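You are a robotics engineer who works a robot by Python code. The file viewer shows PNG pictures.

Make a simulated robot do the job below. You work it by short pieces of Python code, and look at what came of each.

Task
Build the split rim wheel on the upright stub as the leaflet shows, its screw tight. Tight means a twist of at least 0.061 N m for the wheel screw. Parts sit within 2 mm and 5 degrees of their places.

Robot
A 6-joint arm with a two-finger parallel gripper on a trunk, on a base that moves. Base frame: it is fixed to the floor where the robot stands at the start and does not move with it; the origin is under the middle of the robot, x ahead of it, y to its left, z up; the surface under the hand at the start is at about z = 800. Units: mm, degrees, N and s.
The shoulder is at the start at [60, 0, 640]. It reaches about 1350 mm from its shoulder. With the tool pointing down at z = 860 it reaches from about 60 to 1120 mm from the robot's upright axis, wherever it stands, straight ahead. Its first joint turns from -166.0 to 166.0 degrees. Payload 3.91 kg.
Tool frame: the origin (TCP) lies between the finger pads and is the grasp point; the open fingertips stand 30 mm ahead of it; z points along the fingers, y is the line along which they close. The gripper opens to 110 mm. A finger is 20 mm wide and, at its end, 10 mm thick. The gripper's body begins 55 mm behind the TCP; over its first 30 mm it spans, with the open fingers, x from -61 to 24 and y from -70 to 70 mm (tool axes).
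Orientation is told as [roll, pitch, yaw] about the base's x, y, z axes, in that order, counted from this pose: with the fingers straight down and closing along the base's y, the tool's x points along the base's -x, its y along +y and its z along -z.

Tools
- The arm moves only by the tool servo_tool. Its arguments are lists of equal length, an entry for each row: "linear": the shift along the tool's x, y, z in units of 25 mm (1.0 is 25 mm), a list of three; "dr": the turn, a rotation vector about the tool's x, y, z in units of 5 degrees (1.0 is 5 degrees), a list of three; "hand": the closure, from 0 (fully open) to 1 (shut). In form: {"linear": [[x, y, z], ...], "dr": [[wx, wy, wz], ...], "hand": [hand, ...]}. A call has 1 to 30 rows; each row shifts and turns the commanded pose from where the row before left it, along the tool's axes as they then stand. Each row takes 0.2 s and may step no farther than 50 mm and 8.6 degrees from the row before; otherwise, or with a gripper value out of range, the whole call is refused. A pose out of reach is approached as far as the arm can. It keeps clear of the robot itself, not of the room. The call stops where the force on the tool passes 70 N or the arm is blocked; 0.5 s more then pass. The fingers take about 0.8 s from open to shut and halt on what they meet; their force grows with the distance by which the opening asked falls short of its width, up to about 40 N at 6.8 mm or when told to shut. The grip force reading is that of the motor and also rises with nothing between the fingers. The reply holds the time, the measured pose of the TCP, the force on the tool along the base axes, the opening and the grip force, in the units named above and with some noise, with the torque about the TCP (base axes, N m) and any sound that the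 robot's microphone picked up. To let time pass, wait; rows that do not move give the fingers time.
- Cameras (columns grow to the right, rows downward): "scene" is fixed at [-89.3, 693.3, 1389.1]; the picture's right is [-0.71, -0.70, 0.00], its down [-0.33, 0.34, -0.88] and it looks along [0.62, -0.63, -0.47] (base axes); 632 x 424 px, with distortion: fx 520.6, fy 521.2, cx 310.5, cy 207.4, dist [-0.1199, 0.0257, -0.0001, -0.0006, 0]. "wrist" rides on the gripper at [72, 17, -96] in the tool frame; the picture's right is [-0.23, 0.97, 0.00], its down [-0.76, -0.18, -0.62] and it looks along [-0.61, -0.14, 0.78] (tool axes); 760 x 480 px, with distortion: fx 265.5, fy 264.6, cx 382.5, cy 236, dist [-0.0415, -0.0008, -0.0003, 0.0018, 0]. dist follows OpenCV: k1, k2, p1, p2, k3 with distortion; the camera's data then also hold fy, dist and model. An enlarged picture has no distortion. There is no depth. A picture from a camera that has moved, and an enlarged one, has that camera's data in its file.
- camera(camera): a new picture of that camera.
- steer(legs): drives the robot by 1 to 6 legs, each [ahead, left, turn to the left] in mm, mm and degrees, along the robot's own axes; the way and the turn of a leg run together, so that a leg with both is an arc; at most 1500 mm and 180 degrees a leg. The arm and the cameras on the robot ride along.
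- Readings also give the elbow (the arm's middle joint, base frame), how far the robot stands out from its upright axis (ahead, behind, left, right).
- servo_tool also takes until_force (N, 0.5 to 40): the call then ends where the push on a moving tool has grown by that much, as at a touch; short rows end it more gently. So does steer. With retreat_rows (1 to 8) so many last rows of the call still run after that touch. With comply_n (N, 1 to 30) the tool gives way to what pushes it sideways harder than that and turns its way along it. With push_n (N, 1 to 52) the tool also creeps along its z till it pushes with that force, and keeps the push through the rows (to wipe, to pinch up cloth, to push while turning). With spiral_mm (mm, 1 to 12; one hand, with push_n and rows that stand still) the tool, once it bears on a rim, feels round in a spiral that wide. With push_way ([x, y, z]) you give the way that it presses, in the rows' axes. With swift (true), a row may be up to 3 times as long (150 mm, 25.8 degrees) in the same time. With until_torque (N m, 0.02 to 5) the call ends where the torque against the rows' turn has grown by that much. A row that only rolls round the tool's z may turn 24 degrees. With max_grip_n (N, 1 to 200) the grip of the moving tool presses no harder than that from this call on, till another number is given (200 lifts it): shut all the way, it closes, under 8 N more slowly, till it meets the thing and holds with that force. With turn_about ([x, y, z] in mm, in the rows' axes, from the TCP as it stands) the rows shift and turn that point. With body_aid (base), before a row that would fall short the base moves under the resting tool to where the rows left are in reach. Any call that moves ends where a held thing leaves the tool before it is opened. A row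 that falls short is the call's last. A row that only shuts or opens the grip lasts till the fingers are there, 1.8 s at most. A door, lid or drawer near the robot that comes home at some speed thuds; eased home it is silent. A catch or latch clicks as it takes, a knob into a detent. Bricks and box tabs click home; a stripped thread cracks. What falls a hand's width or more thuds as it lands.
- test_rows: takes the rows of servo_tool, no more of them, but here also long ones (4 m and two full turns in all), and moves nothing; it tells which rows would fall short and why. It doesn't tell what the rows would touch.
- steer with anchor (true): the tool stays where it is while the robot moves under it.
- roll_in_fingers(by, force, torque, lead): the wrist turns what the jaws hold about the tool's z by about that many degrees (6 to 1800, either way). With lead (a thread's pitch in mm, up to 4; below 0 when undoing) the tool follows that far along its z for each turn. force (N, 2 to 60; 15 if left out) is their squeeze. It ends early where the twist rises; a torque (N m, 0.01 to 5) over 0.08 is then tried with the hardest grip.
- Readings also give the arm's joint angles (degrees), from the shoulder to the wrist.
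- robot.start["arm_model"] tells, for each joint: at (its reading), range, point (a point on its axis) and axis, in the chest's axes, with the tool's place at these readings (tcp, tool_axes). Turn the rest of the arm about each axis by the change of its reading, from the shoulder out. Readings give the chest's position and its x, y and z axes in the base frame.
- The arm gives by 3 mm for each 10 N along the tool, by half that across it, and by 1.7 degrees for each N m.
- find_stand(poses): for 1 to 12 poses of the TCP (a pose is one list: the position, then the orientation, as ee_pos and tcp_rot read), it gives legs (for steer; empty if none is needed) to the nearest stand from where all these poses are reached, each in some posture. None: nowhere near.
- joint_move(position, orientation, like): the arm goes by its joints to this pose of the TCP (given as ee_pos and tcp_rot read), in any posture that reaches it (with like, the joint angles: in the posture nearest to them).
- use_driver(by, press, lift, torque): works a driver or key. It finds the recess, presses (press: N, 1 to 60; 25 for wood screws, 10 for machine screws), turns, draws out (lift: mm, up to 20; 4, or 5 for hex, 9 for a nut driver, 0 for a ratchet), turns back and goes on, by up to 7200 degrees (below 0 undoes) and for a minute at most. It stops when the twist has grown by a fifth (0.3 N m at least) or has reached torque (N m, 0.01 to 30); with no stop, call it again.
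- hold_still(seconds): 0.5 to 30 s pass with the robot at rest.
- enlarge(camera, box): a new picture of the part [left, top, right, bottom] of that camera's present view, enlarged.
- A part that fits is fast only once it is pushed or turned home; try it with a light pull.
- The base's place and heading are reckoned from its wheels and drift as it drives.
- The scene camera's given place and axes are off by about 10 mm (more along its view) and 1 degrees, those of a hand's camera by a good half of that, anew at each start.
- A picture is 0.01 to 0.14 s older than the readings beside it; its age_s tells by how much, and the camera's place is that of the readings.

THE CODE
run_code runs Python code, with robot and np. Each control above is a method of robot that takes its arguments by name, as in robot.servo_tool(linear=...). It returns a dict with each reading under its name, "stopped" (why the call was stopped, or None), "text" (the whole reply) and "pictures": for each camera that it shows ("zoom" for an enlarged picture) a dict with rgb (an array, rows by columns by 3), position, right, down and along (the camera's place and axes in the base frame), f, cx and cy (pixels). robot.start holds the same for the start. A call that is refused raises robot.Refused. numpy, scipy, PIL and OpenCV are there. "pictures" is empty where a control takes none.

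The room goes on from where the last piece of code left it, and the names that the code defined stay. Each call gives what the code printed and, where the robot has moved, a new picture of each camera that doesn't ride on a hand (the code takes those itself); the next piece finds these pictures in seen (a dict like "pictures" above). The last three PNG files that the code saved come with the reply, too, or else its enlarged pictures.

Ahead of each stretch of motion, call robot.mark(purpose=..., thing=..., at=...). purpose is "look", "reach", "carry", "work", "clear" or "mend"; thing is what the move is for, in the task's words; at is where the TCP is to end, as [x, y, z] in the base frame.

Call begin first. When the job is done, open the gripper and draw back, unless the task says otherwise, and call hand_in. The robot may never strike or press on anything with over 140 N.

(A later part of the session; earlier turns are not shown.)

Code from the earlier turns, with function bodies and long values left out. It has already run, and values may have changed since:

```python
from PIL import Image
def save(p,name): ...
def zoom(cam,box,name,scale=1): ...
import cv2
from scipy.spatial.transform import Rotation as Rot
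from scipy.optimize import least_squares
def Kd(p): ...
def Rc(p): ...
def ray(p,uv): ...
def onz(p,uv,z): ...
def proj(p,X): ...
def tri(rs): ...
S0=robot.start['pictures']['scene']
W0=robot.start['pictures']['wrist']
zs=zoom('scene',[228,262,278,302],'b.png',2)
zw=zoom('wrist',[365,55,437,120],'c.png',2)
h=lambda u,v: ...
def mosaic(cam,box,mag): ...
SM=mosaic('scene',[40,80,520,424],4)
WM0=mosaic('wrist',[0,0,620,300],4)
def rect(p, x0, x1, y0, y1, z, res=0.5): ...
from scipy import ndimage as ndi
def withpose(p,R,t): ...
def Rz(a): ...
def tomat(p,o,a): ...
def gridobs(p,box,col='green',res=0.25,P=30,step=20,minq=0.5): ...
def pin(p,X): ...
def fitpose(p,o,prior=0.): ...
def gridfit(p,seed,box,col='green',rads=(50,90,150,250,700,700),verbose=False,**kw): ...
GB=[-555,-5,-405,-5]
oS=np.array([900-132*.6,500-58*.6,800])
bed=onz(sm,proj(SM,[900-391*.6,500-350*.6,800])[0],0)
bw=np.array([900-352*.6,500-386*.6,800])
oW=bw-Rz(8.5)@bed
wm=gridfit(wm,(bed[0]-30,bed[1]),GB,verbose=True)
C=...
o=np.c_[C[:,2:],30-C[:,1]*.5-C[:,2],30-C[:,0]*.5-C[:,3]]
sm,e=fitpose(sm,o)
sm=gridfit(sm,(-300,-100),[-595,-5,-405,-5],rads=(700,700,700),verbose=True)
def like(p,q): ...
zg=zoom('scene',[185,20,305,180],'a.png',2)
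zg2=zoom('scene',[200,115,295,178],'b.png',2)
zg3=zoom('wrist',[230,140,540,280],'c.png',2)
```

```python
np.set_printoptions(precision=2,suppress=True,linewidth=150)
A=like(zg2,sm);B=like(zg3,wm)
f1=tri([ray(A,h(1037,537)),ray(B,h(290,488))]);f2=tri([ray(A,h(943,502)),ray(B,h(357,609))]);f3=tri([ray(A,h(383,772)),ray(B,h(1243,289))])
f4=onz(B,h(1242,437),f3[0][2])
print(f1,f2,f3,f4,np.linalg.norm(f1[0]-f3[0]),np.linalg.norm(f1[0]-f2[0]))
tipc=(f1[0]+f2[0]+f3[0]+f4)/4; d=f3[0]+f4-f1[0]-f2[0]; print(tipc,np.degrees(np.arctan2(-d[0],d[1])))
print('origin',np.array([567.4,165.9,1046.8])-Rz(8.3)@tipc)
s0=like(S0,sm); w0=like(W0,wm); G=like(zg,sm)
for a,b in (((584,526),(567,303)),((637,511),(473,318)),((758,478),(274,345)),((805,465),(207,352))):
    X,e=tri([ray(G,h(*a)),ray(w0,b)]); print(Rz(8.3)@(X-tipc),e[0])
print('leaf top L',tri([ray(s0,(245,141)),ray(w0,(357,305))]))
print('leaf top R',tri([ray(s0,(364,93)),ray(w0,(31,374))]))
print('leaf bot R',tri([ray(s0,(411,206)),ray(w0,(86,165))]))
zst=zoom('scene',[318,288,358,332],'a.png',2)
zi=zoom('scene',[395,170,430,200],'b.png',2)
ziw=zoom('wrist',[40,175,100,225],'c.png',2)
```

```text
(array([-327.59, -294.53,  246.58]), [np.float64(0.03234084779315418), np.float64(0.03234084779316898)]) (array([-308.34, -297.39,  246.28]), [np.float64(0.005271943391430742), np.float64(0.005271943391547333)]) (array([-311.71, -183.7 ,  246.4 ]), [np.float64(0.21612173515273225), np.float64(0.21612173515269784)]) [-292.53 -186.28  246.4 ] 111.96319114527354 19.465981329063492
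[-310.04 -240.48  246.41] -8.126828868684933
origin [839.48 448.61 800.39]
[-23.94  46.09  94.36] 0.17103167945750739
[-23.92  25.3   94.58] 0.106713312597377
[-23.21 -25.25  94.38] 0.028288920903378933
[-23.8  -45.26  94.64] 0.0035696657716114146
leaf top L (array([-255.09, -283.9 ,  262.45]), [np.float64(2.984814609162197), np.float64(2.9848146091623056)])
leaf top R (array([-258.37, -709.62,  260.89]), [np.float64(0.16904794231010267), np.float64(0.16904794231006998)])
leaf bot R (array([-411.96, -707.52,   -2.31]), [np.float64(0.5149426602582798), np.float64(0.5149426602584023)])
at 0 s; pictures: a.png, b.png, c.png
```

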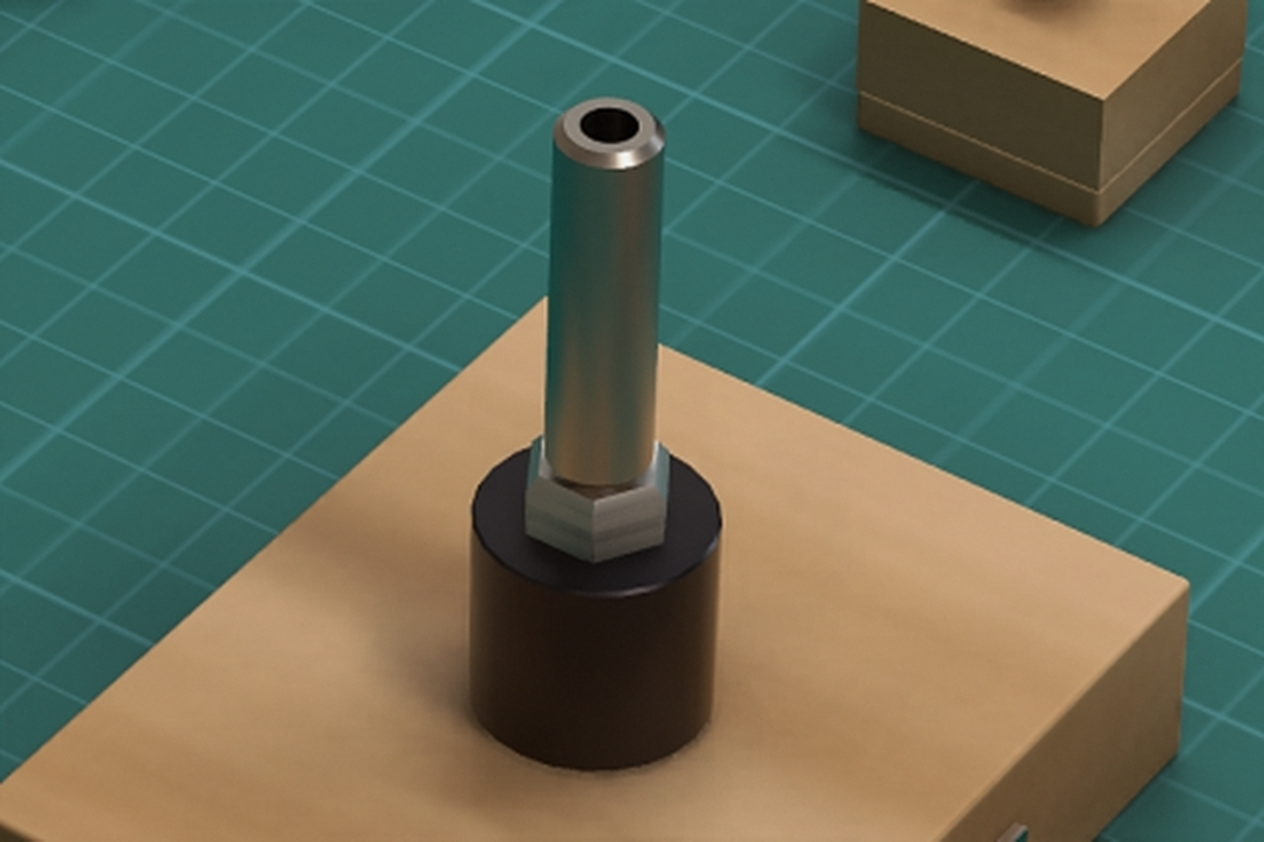

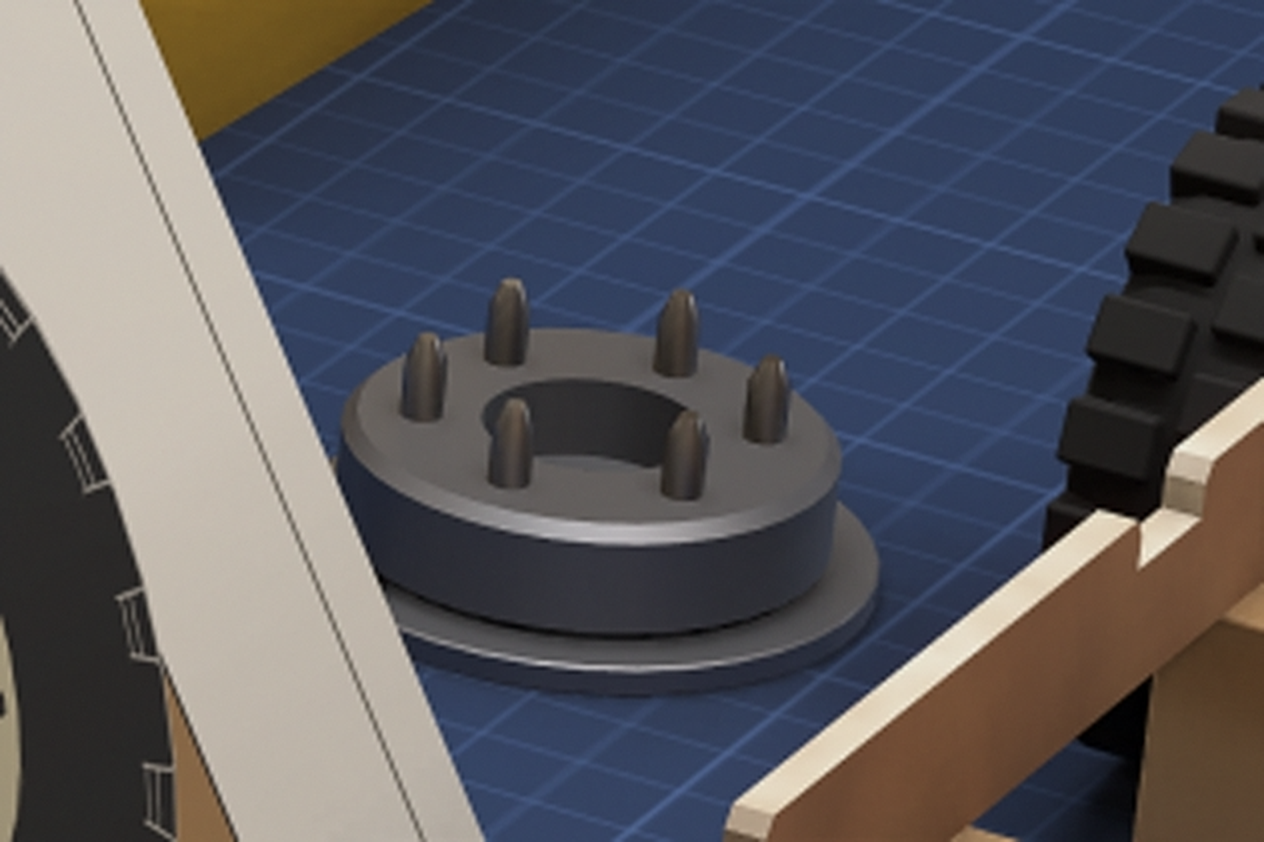

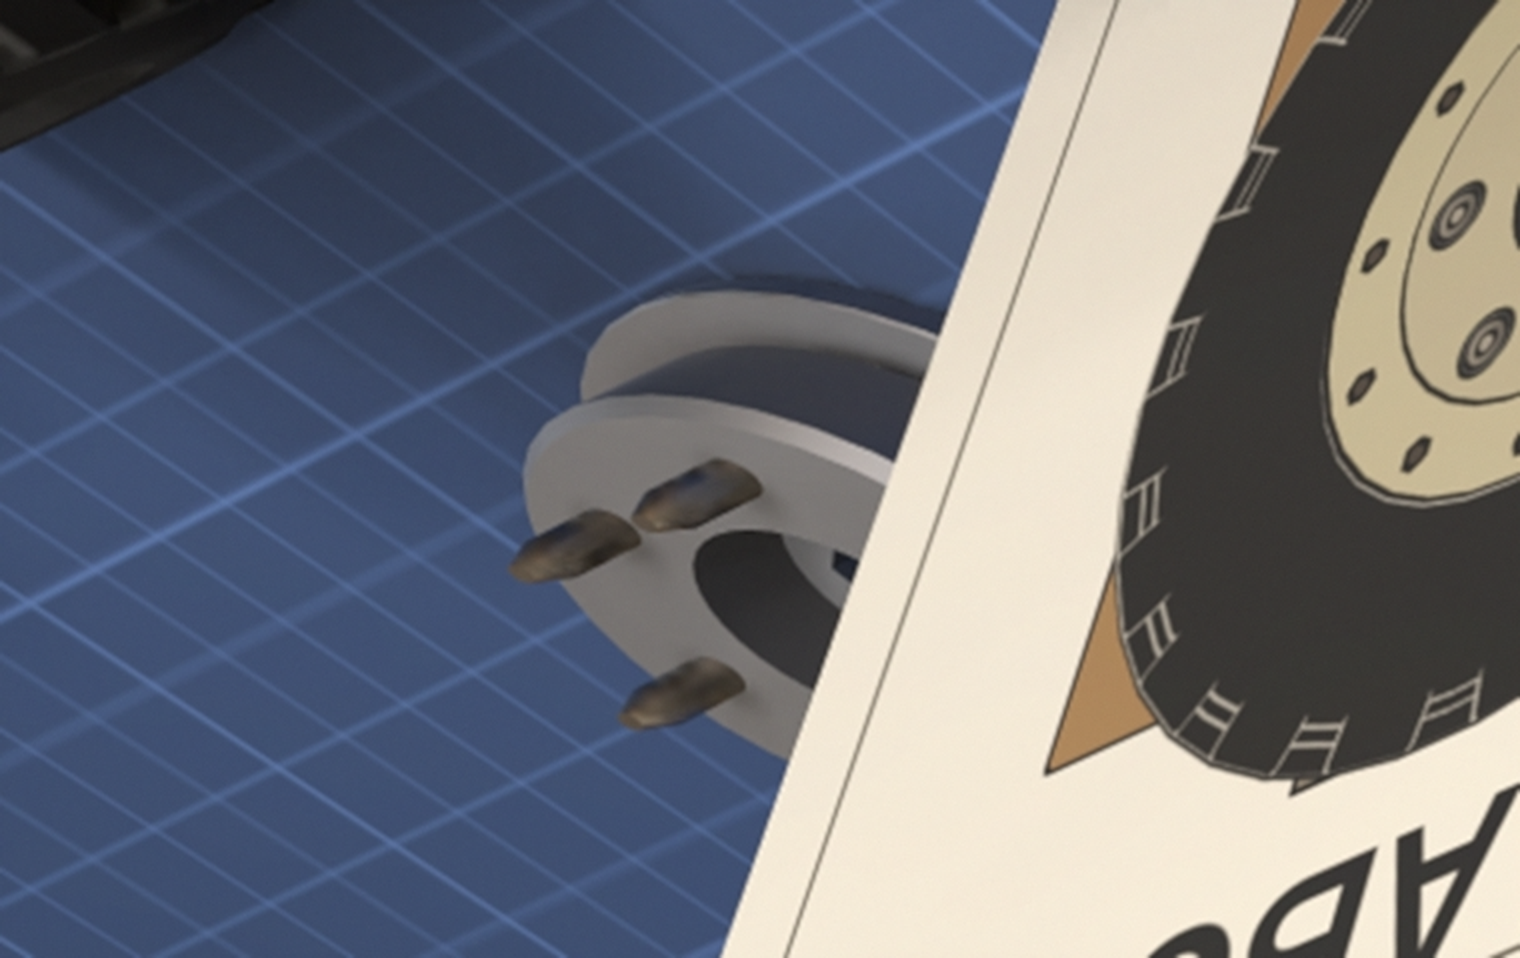

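```python
def vert(p,uv,xy):
    o,v=ray(p,uv); s=((np.array(xy)-o[:2])@v[:2])/(v[:2]@v[:2]); return o+s*v
ST=like(zst,sm)
b0=onz(ST,h(1179,757),0); print('block corner',b0, vert(ST,h(1188,581),b0[:2]))
zb=vert(ST,h(1188,581),b0[:2])[2]
def r2(px,z):  # from the rectified scene picture
    P=np.array([30-px[1]*.5,30-px[0]*.5,0]); o=sm['position']; return o+(P-o)*(o[2]-z)/o[2]
cs=[r2(p,zb) for p in ((405,1013),(405,1157),(591,1157))]; print(cs,(cs[0]+cs[2])/2)
sc=((cs[0]+cs[2])/2)[:2]
print('top',vert(ST,h(609.5,125),sc),'collar',vert(ST,h(597,516),sc))
zc=vert(ST,h(597,516),sc)[2]
for uv in ((526,531),(594,562),(665,536)):
    d=onz(ST,h(*uv),zc)[:2]-sc; print('hex',d,np.linalg.norm(d),np.degrees(np.arctan2(d[1],d[0])))
print('hex top',vert(ST,h(595,500),onz(ST,h(594,562),zc)[:2]))
print('dia',np.linalg.norm(vert(ST,h(553,140),sc)-vert(ST,h(666,140),sc)),np.linalg.norm(vert(ST,h(580,125),sc)-vert(ST,h(639,125),sc)),np.linalg.norm(vert(ST,h(472,516),sc)-vert(ST,h(722,516),sc)))
I=like(zi,sm);IW=like(ziw,wm)
for a,b in (((690,413),(637,519)),((772,357),(513,571)),((682,291),(621,717))): print(tri([ray(I,h(*a)),ray(IW,h(*b))]))
zp=tri([ray(I,h(690,413)),ray(IW,h(637,519))])[0][2]
pins=np.array([onz(I,h(*a),zp) for a in ((690,413),(772,357),(682,291),(511,281),(428,335),(516,401))]); ic=pins.mean(0); print(ic)
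d=pins-ic; print(np.linalg.norm(d,axis=1),np.degrees(np.arctan2(d[:,1],d[:,0]))%60)
print('top face',vert(I,h(594,423),ic[:2]),'dia',np.linalg.norm(vert(I,h(340,425),ic[:2])-vert(I,h(842,455),ic[:2])))
def circ(c,r,n=72):
    a=np.linspace(0,2*np.pi,n+1); return np.c_[c[0]+r*np.cos(a),c[1]+r*np.sin(a),np.full(n+1,c[2])]
def overlay(p,curves,name,scale=2,gamma=1.0):
    im=cv2.resize(np.asarray(p['rgb'],np.uint8),None,fx=scale,fy=scale,interpolation=cv2.INTER_CUBIC)
    im=((im/255.)**gamma*255).astype(np.uint8)
    for c in curves:
        uv=(proj(p,c)+.5)*scale-.5
        for u in uv: cv2.circle(im,(int(u[0]*16),int(u[1]*16)),16,(255,40,40),-1,cv2.LINE_AA,4)
    Image.fromarray(im).save(name)
overlay(I,[circ([*ic[:2],0],28),circ([*ic[:2],2.5],28),circ([*ic[:2],14],24),circ([*ic[:2],15],10.5)],'a.png')
zd=zoom('scene',[232,302,268,358],'b.png',2)
zsc=zoom('scene',[345,275,376,302],'c.png',2)
```

```text
block corner [-560.2  -243.13    0.  ] [-559.96 -243.     20.24]
[array([-490.66, -153.79,   20.24]), array([-560.21, -153.79,   20.24]), array([-560.21, -243.63,   20.24])] [-525.44 -198.71   20.24]
top [-525.15 -198.53   82.15] collar [-525.18 -198.55   39.86]
hex [4.11 5.55] 6.908044668189229 53.463832988779444
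hex [-2.99  5.49] 6.247635686664333 118.60608419136857
hex [-6.03 -1.12] 6.1333339010417784 -169.47188408055044
hex top [-528.35 -193.18   46.67]
dia 9.678030460253847 5.048903252743463 21.88859029064488
(array([-384.81, -778.54,   23.24]), [np.float64(0.017702378925160887), np.float64(0.017702378925110975)])
(array([-385.44, -794.55,   23.31]), [np.float64(0.06905202318374032), np.float64(0.06905202318399725)])
(array([-372.13, -802.61,   23.56]), [np.float64(0.05306653661841122), np.float64(0.053066536618538315)])
[-371.25 -787.09   23.24]
[16.05 16.   16.08 15.9  15.99 15.91] [27.68 27.76 27.81 28.05 27.78 27.47]
top face [-371.44 -787.17   15.26] dia 46.73100124215298
at 0 s; pictures: a.png, b.png, c.png
```

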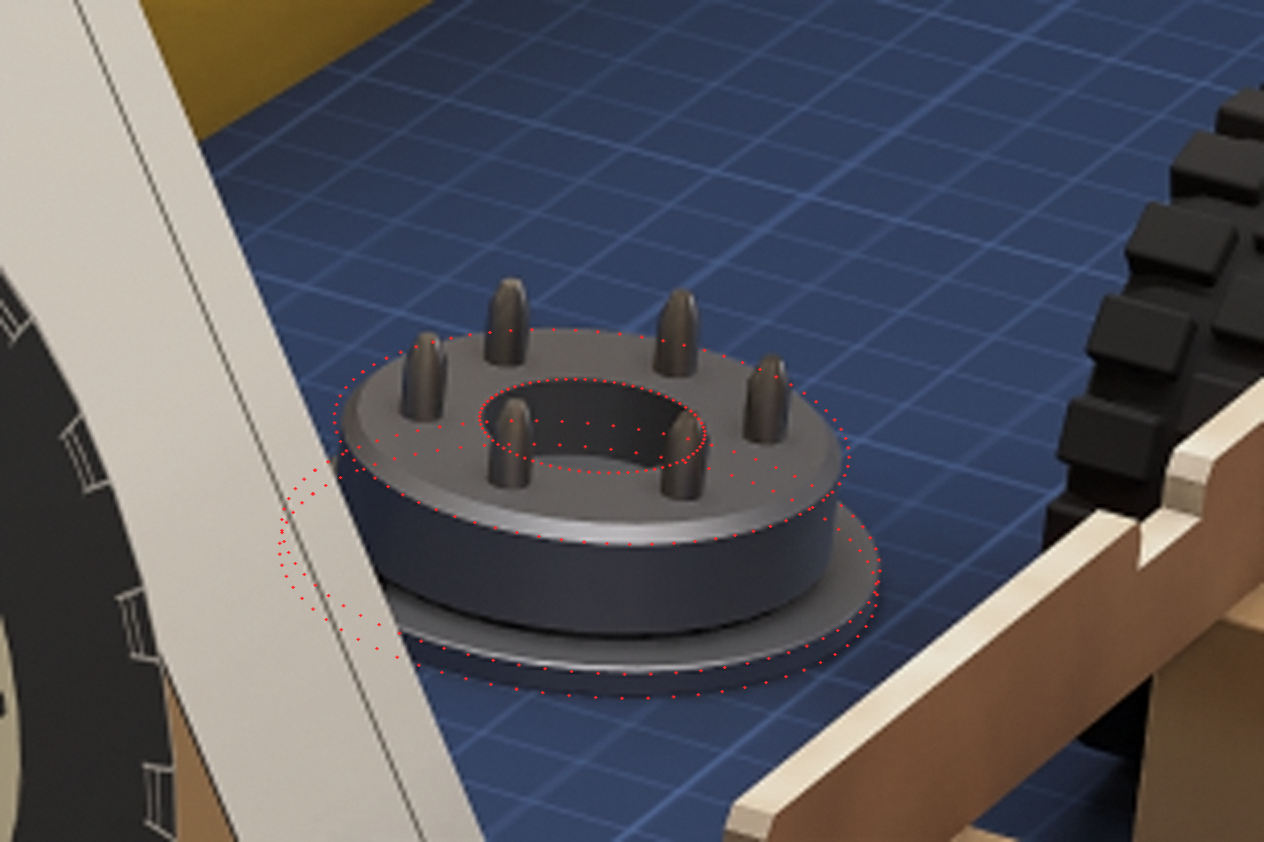

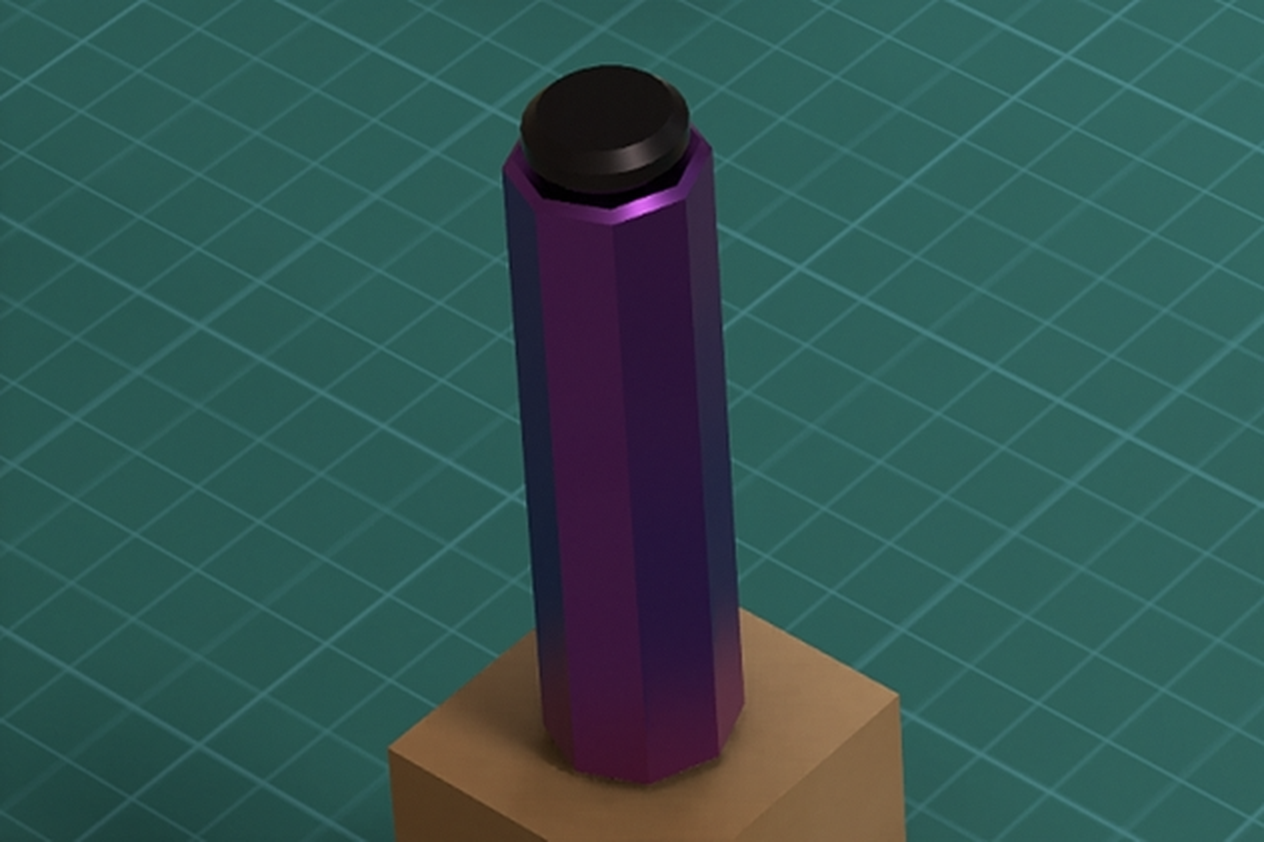

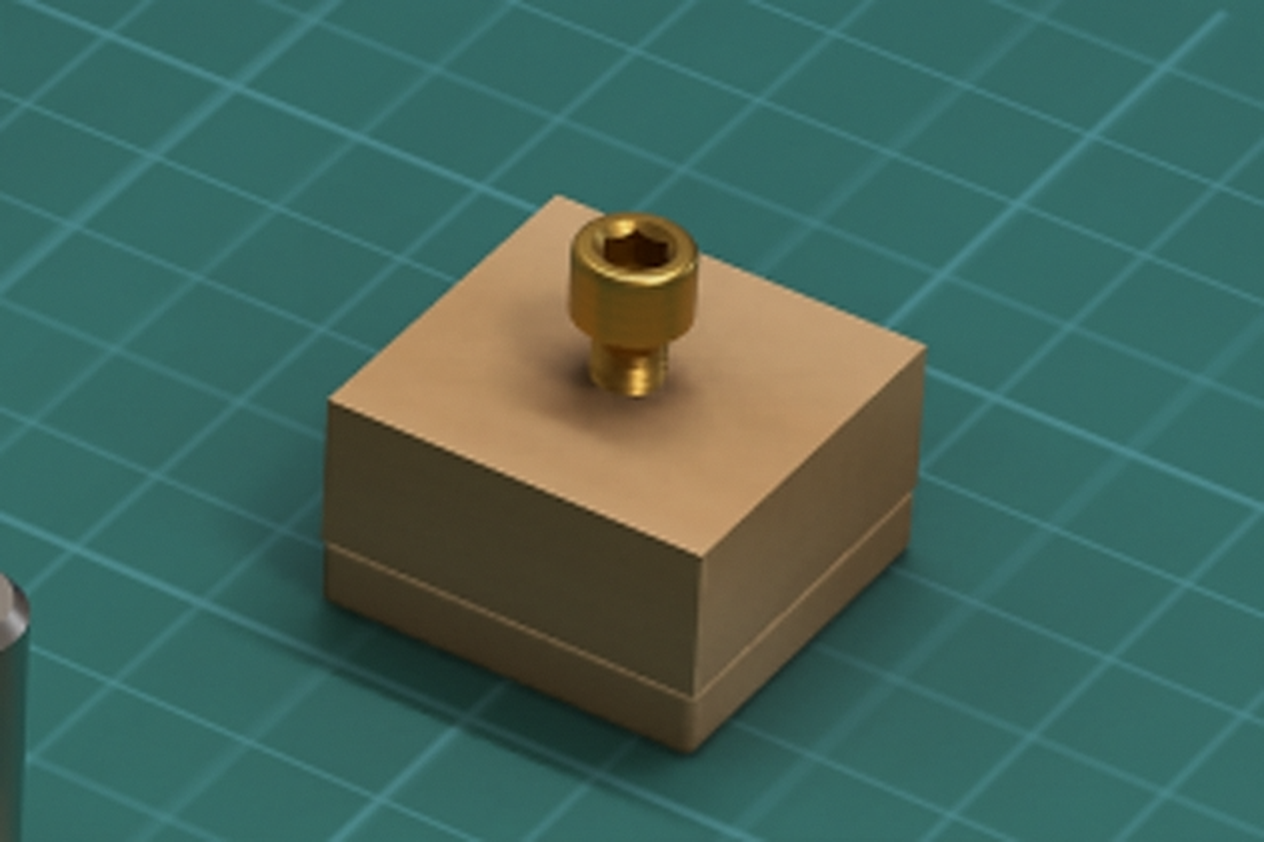

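```python
SC=like(zsc,sm)
b0=onz(SC,h(692,755),0); zb=vert(SC,h(703,557),b0[:2])[2]
cs=np.array([onz(SC,h(*p),zb) for p in ((703,557),(329,400),(557,194),(927,346))]); print(zb,cs,cs.mean(0)); scc=cs.mean(0)[:2]
print('screw top',vert(SC,h(635,246),scc),'head bottom',vert(SC,h(632,310),scc),np.linalg.norm(vert(SC,h(570,280),scc)-vert(SC,h(698,280),scc)))
D=like(zd,sm)
b0=r2((103,1055),0); P=r2((185,974),0); o=sm['position']; v=P-o; s=((b0[:2]-o[:2])@v[:2])/(v[:2]@v[:2]); zdb=(o+s*v)[2]
cs=np.array([onz(D,h(*p),zdb) for p in ((388,748),(898,693))]); dc=cs.mean(0)[:2]; print('driver block',b0,zdb,cs,dc)
print('driver top',vert(D,h(605,107),dc))
for uv in ((575,770),(648,787),(720,755),(745,706)):
    d=onz(D,h(*uv),zdb)[:2]-dc; print('oct',d,np.linalg.norm(d),np.degrees(np.arctan2(d[1],d[0])))
print(vert(D,h(613,225),onz(D,h(648,787),zdb)[:2]))
zt=zoom('scene',[95,255,165,310],'a.png',2); T=like(zt,sm)
tc=r2((245,251),30); print('tyre',tc)
overlay(T,[circ(tc,24),circ(tc,47.5),circ([*tc[:2],0],47.5),circ([*tc[:2],0],24)],'a.png',gamma=0.6)
Z=like(zoom('scene',[360,100,560,270],'c.png',2),sm)
c1=onz(Z,h(399,320),0); print('cab',c1,vert(Z,h(414,168),c1[:2])); zz=vert(Z,h(414,168),c1[:2])[2]; print([onz(Z,h(*p),zz) for p in ((303,225),(274,134))])
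for a,b in (((600,338),None),): pass
# gripper envelope: plane y=const in tool frame
for uv in ((385,350),(432,220),(450,510),(822,390),(720,385),(800,438),(735,435)):
    o,v=ray(G,h(*uv)); o=Rz(8.3)@(o-tipc); v=Rz(8.3)@v
    print(uv,[o+v*(y-o[1])/v[1] for y in (0,17,30)])
```

```text
15.570096268691259 [[-513.83 -305.18   15.57]
 [-485.85 -305.13   15.57]
 [-485.73 -333.2    15.57]
 [-513.8  -333.12   15.57]] [-499.8  -319.16   15.57]
screw top [-499.74 -319.12   25.51] head bottom [-499.78 -319.14   20.5 ] 8.202383500089013
driver block [-497.5  -21.5    0. ] 55.38968762560273 [[-461.5   -21.26   55.39]
 [-497.22  -57.38   55.39]] [-479.36  -39.32]
driver top [-479.44  -39.4   132.33]
oct [0.81 9.27] 9.307869625610081 84.9889022679298
oct [-6.6   6.73] 9.422655444696531 134.43749305027623
oct [-9.35 -0.85] 9.383959367953326 -174.80727466753254
oct [-6.74 -7.53] 10.106009378089551 -131.85679617323567
[-486.09  -32.73  125.74]
tyre [-135.7   -68.82   30.  ]
cab [-297.6 -965.6    0. ] [-297.15 -965.4    98.47]
[array([-290.  , -838.31,   98.47]), array([-198.8 , -971.67,   98.47])]
(385, 350) [array([147.31,   0.  , 109.94]), array([121.08,  17.  , 117.63]), array([101.03,  30.  , 123.51])]
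(432, 220) [array([111.03,   0.  , 160.48]), array([ 85.97,  17.  , 166.54]), array([ 66.82,  30.  , 171.17])]
(450, 510) [array([115.83,   0.  ,  58.34]), array([90.62, 17.  , 67.7 ]), array([71.35, 30.  , 74.85])]
(822, 390) [array([-83.  ,   0.  , 139.23]), array([-101.79,   17.  ,  145.98]), array([-116.17,   30.  ,  151.13])]
(720, 385) [array([-36.24,   0.  , 131.93]), array([-56.54,  17.  , 138.91]), array([-72.06,  30.  , 144.25])]
(800, 438) [array([-72.62,   0.  , 122.64]), array([-91.75,  17.  , 129.92]), array([-106.38,   30.  ,  135.49])]
(735, 435) [array([-42.45,   0.  , 117.48]), array([-62.55,  17.  , 124.93]), array([-77.92,  30.  , 130.62])]
at 0 s; pictures: a.png, c.png
```

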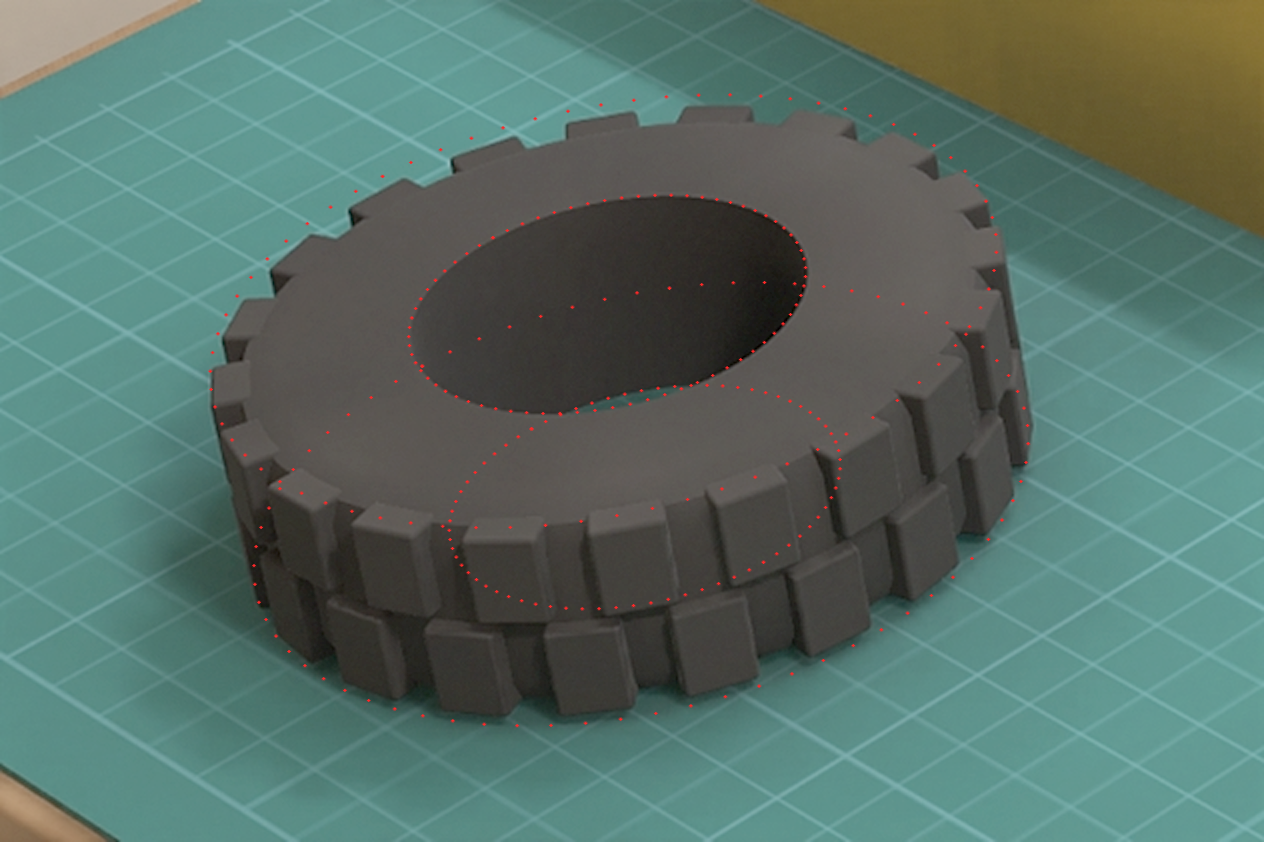

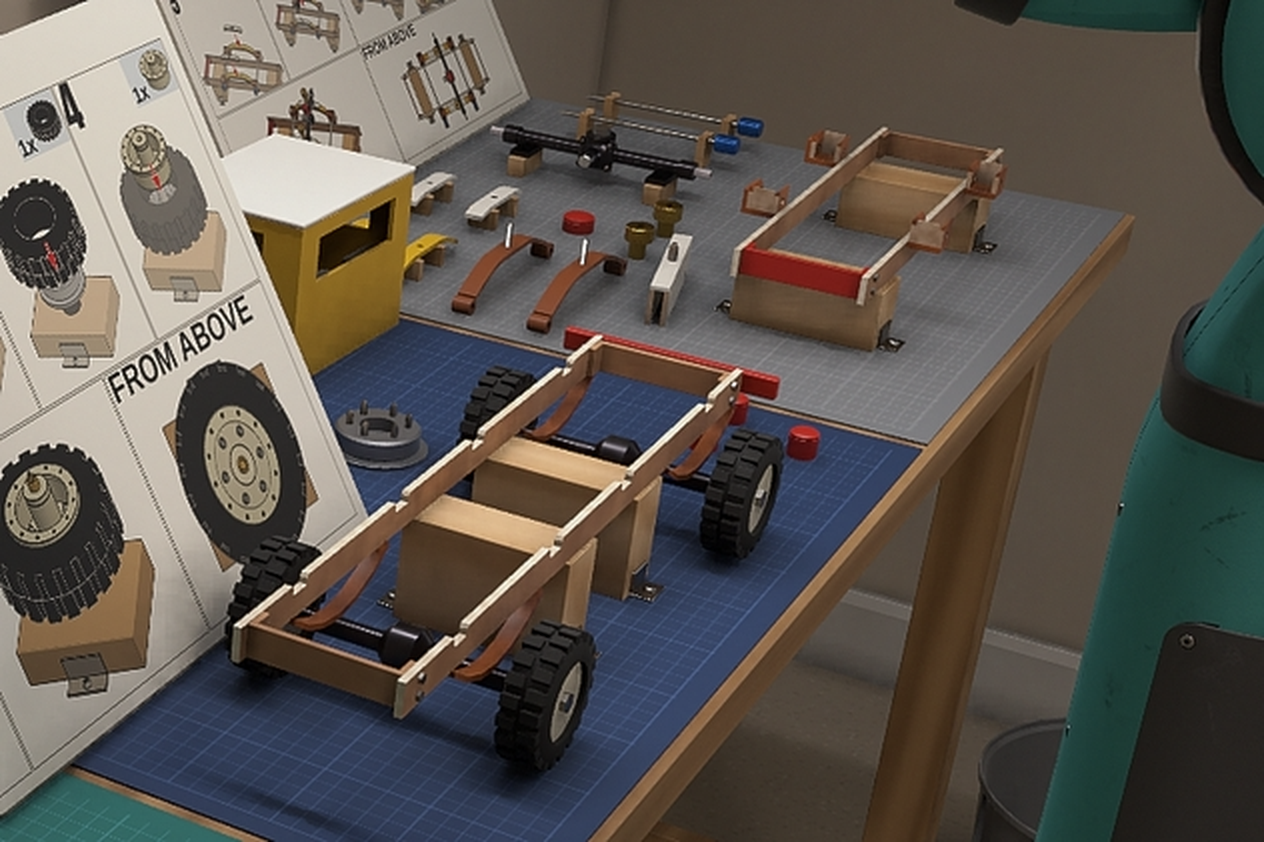

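```python
from scipy.interpolate import BSpline
MO=np.array([839.48,448.61,800.39]); MA=8.3
RD=np.diag([-1.,1,-1])
m2b=lambda P: MO+Rz(MA)@np.array(P,float)
b2m=lambda P: Rz(MA).T@(np.array(P,float)-MO)
Rtool=lambda rpy: Rot.from_euler('xyz',rpy,degrees=True).as_matrix()@RD
last=robot.start; HAND=0.0; LOG=[]
def hw(w): return float(np.clip(1-w/110.,0,1))
def show(r):
    global last; last=r; LOG.append({k:v for k,v in r.items() if k!='pictures'})
    print('t',r['t'],'tip(mat)',b2m(r['ee_pos'])-[0,0,30],'rot',np.array(r['tcp_rot'])-[0,0,MA],'F',r['contact_force'],'T',r['torque'],'w',r['grip_width'],r['grasp_force'],'stop',r['stopped'])
    known=('t:','ee_pos','tcp_rot','contact_force:','torque:','grip_width','grasp_force','joint angles','elbow','robot x','stands out','chest')
    for l in r['text'].split('\n'):
        if not l.startswith(known): print('   ',l)
    return r
CP=np.array(last['ee_pos']); CR=Rtool(last['tcp_rot'])
def sync():
    global CP,CR; CP=np.array(last['ee_pos'],float); CR=Rtool(last['tcp_rot'])
def torows(Ps,Rs,Hs):
    lin=[];dr=[];p=CP;R=CR
    for P,Q in zip(Ps,Rs):
        lin.append((R.T@(P-p)/25).tolist()); dr.append((np.degrees(Rot.from_matrix(R.T@Q).as_rotvec())/5).tolist()); p=P;R=Q
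    return dict(linear=lin,dr=dr,hand=[float(x) for x in Hs])
def plan(way,yaw,w=None,v=42,rp=(0,0),n=None,turn=(0,1),hs=(0,1),still=0):
    # way: fingertip points (mat frame), corners rounded
    C=np.array([CP]+[m2b(np.array(p,float)+[0,0,30]) for p in way]); k=min(2,len(C)-1)
    kn=np.r_[[0]*k,np.linspace(0,1,len(C)-k+1),[1]*k]; Q=BSpline(kn,C,k)(np.linspace(0,1,600))
    s=np.r_[0,np.cumsum(np.linalg.norm(np.diff(Q,axis=0),axis=1))]+np.linspace(0,1e-6,600); L=s[-1]
    R1=Rtool([rp[0],rp[1],yaw+MA]); rv=Rot.from_matrix(CR.T@R1).as_rotvec()
    def prof(n):
        t=(np.arange(n)+.5)/n; a=min(.5,3.0/n); ve=np.minimum(1,np.minimum(t,1-t)/a); return np.cumsum(ve)/ve.sum()
    fr=lambda u,ab:np.clip((u-ab[0])/(ab[1]-ab[0]),0,1)
    if n is None:
        n=1
        while np.diff(np.r_[0,prof(n)]).max()*L>v or np.diff(np.r_[0,fr(prof(n),turn)]).max()*np.degrees(np.linalg.norm(rv))>8: n+=1
    u=np.r_[prof(n),[1]*still]
    Ps=np.array([np.interp(u*L,s,Q[:,i]) for i in range(3)]).T
    Rs=[CR@Rot.from_rotvec(rv*x).as_matrix() for x in fr(u,turn)]
    H1=HAND if w is None else hw(w)
    return Ps,Rs,HAND+(H1-HAND)*fr(u,hs)
def run(pl,**kw):
    global CP,CR,HAND
    Ps,Rs,Hs=pl
    for i in range(0,len(Ps),30):
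        r=robot.servo_tool(**torows(Ps[i:i+30],Rs[i:i+30],Hs[i:i+30]),**kw); show(r)
        j=min(i+30,len(Ps))-1; CP=Ps[j].copy(); CR=Rs[j]; HAND=float(Hs[j])
        if r['stopped']: sync(); break
    return r
def mark(purpose,thing,tip): robot.mark(purpose=purpose,thing=thing,at=[round(float(x),1) for x in m2b(np.array(tip,float)+[0,0,30])])
pl=plan([(-385,-420,240),(-375,-790,230),(ic[0],ic[1],95)],-10,w=72,v=46)
print(np.array([b2m(p)-[0,0,30] for p in pl[0]]))
print(robot.test_rows(**torows(*pl))['text'])
```

```text
[[-312.93 -247.46  246.16]
 [-321.27 -268.57  245.42]
 [-334.06 -304.16  244.19]
 [-347.49 -347.51  242.73]
 [-358.73 -391.48  241.3 ]
 [-367.68 -435.97  239.9 ]
 [-374.28 -480.87  238.53]
 [-378.48 -526.06  237.2 ]
 [-380.25 -571.41  235.92]
 [-379.68 -616.79  234.54]
 [-378.35 -661.89  229.64]
 [-376.87 -705.66  217.92]
 [-375.21 -745.11  195.86]
 [-373.48 -773.67  161.03]
 [-372.16 -785.14  125.16]
 [-371.47 -787.1   102.56]
 [-371.25 -787.09   95.  ]]
every row is in reach
at 0 s; pictures: scene
```

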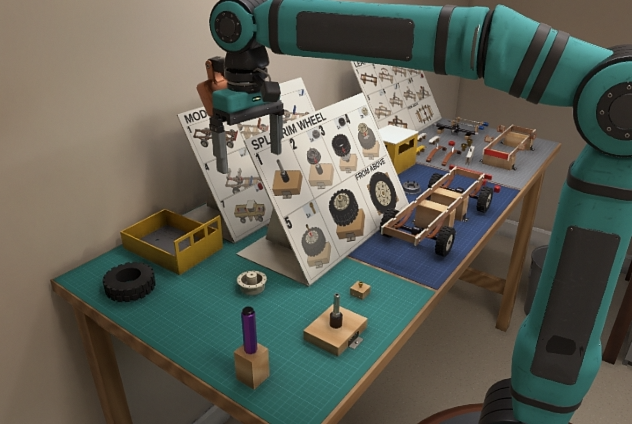

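```python
# wrist camera in the tool frame, from the first fit
R0=Rtool(robot.start['tcp_rot']); P0=np.array(robot.start['ee_pos'])
HR=R0.T@Rz(MA)@Rc(wm); HT=R0.T@(m2b(wm['position'])-P0); print(HT)
def wguess(p,r=None):
    r=r or last; R=Rtool(r['tcp_rot']); return withpose(p,Rz(MA).T@R@HR,b2m(np.array(r['ee_pos'])+R@HT))
def wtool(q):
    R=Rc(q)@HR.T; P=q['position']-R@HT
    return P+R@[0,0,30],Rot.from_matrix(R@RD).as_euler('xyz',degrees=True)
mark('reach','inner rim half',(ic[0],ic[1],4))
run(plan([(-385,-420,240),(-375,-790,230),(ic[0],ic[1],80)],-4,w=72,v=46))
W1=mosaic('wrist',[150,0,620,290],3); w1=wguess(W1)
save(W1,'a.png')
w1=gridfit(w1,(-370,-800),[-595,-5,-975,-435],col='blue',rads=(700,700,700),verbose=True,P=20,step=10)
print(wtool(w1))
z1=like(zoom('wrist',[335,100,435,190],'b.png',2),w1)
```

```text
[ 80.02  16.74 -99.71]
t 4.9 tip(mat) [-370.02 -788.05   79.61] rot [ 0.  -0.3 -4.2] F [0.2, -0.1, -0.2] T [-0.03, -0.01, 0.0] w 74.4 0.0 stop None
    joints allow a turn about the tool's z of: [210.0, -130.0]
700 293 [-1.96  1.06] 0.04616859679431684
700 291 [-0.02 -0.  ] 0.042048709720461375
700 291 [-0.02 -0.  ] 0.04051080767487747
grid 291 0.041
(array([-368.02, -789.22,   79.62]), array([ 0.06, -0.37, -4.2 ]))
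at 5 s; pictures: scene, a.png, b.png
```

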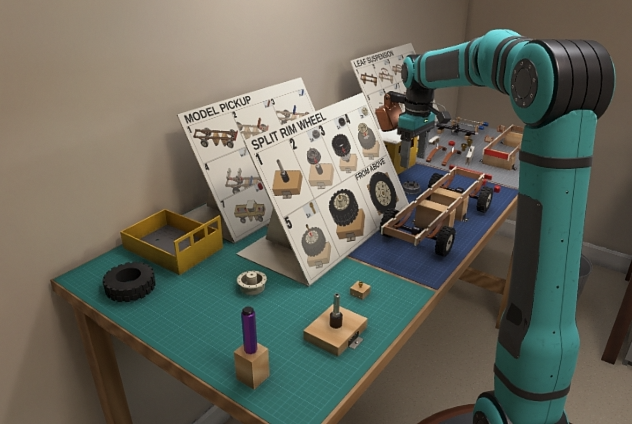

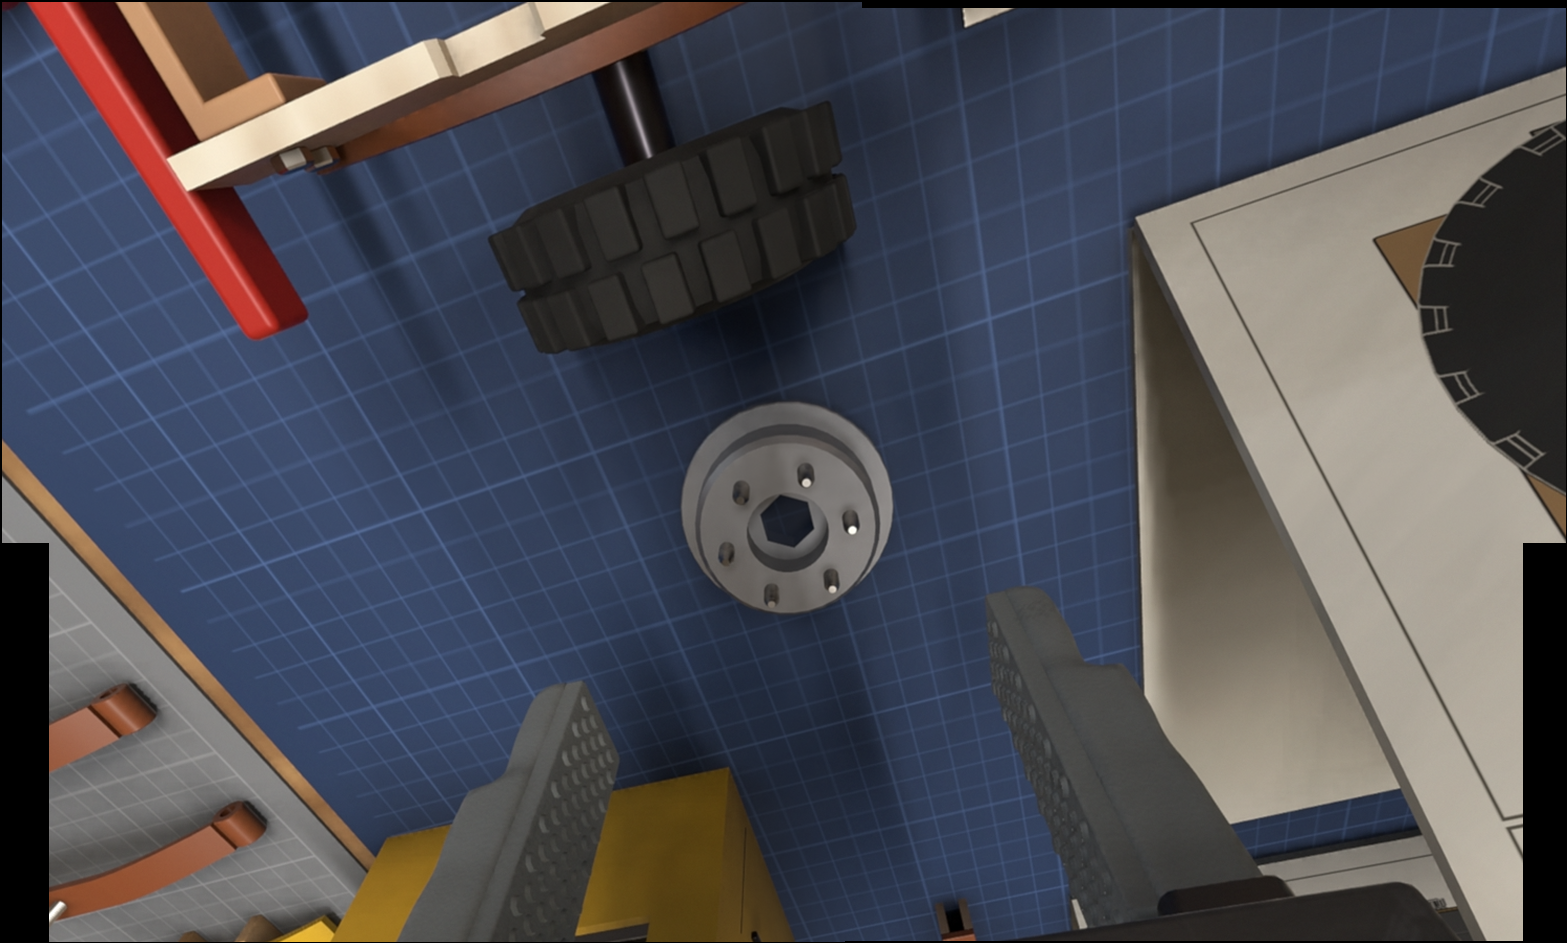

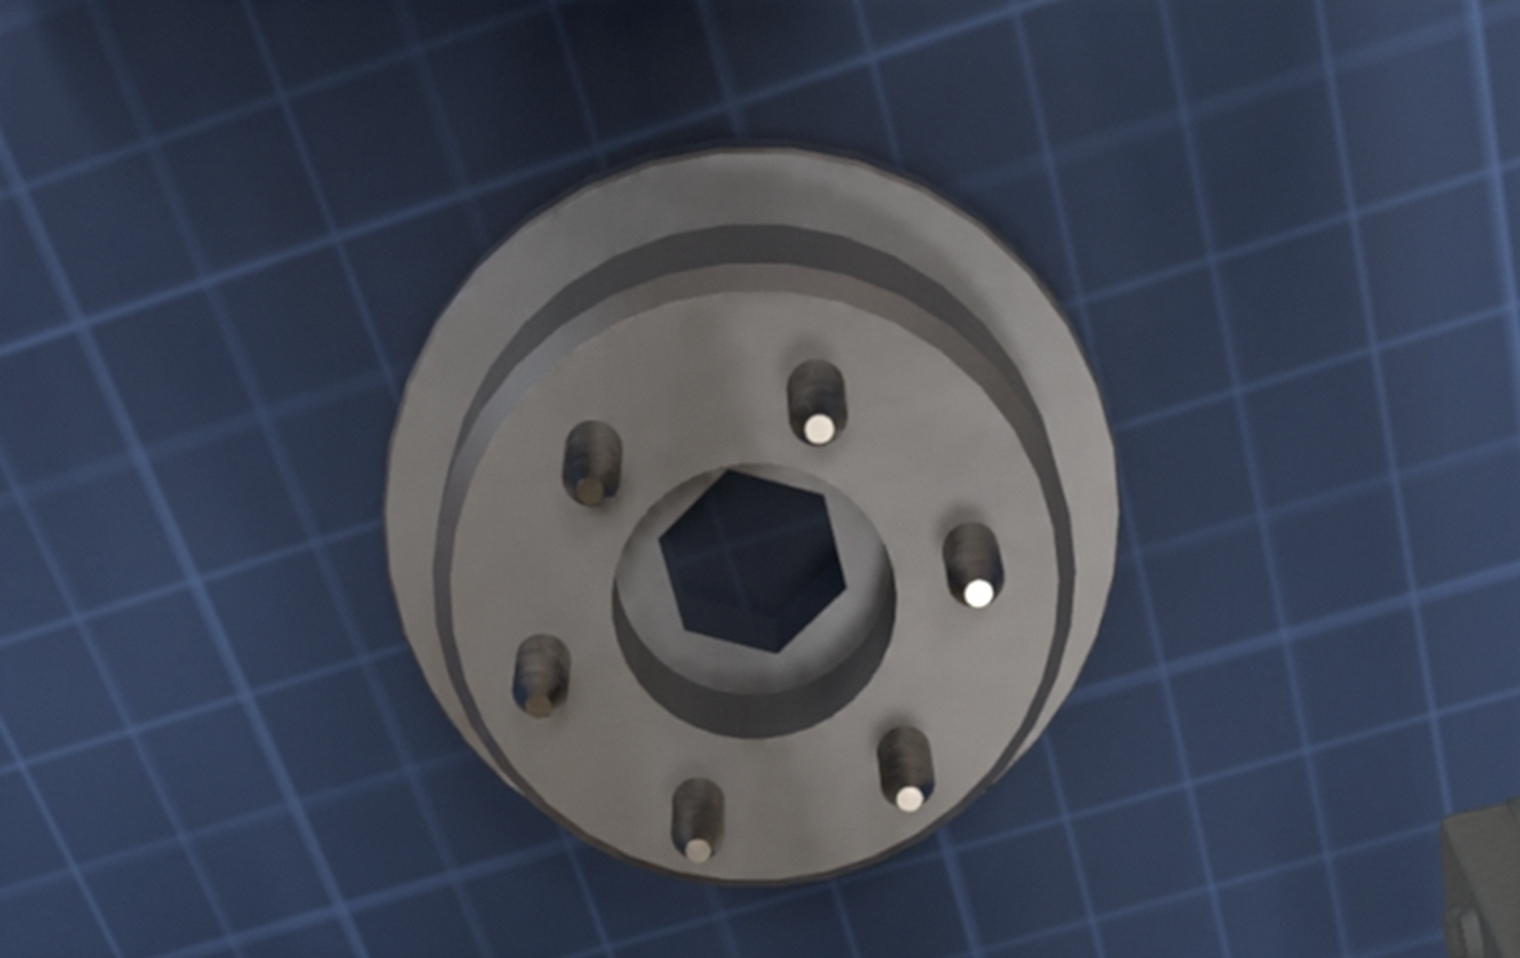

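```python
def ang6(P,c=None,n=6):
    c=P.mean(0) if c is None else c; d=P-c; a=np.arctan2(d[:,1],d[:,0]); return c,np.linalg.norm(d[:,:2],axis=1).mean(),np.degrees(np.angle(np.exp(1j*n*a).mean()))/n
pu=((819,429),(979,593),(909,799),(698,851),(539,704),(589,491)); hu=((728,468),(824,494),(847,587),(779,654),(685,630),(659,540))
print(ang6(np.array([onz(z1,h(*u),23.2) for u in pu])))
for z in (6,7,8): print(ang6(np.array([onz(z1,h(*u),z) for u in hu])))
zf=like(zoom('wrist',[305,175,475,270],'a.png',2),w1)
def fingers(q,w):
    tip,e=wtool(q); R=Rtool(e); return [np.array([tip+R@[x,s*w/2,0] for x in np.linspace(-10,10,11)]) for s in (-1,1)]
overlay(zf,fingers(w1,74.4),'a.png',gamma=.7)
zf2=like(zoom('scene',[390,130,440,200],'b.png',2),sm); overlay(zf2,fingers(w1,74.4),'b.png',gamma=.7)
```

```text
(array([-370.88, -787.61,   23.2 ]), np.float64(15.979424707324041), np.float64(27.557228917144712))
(array([-370.36, -787.69,    6.  ]), np.float64(7.369062414262518), np.float64(-1.9688083179212075))
(array([-370.74, -787.59,    7.  ]), np.float64(7.332729164619505), np.float64(-1.9688083179212725))
(array([-371.12, -787.48,    8.  ]), np.float64(7.296395914976533), np.float64(-1.968808317921343))
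at 5 s; pictures: a.png, b.png
```

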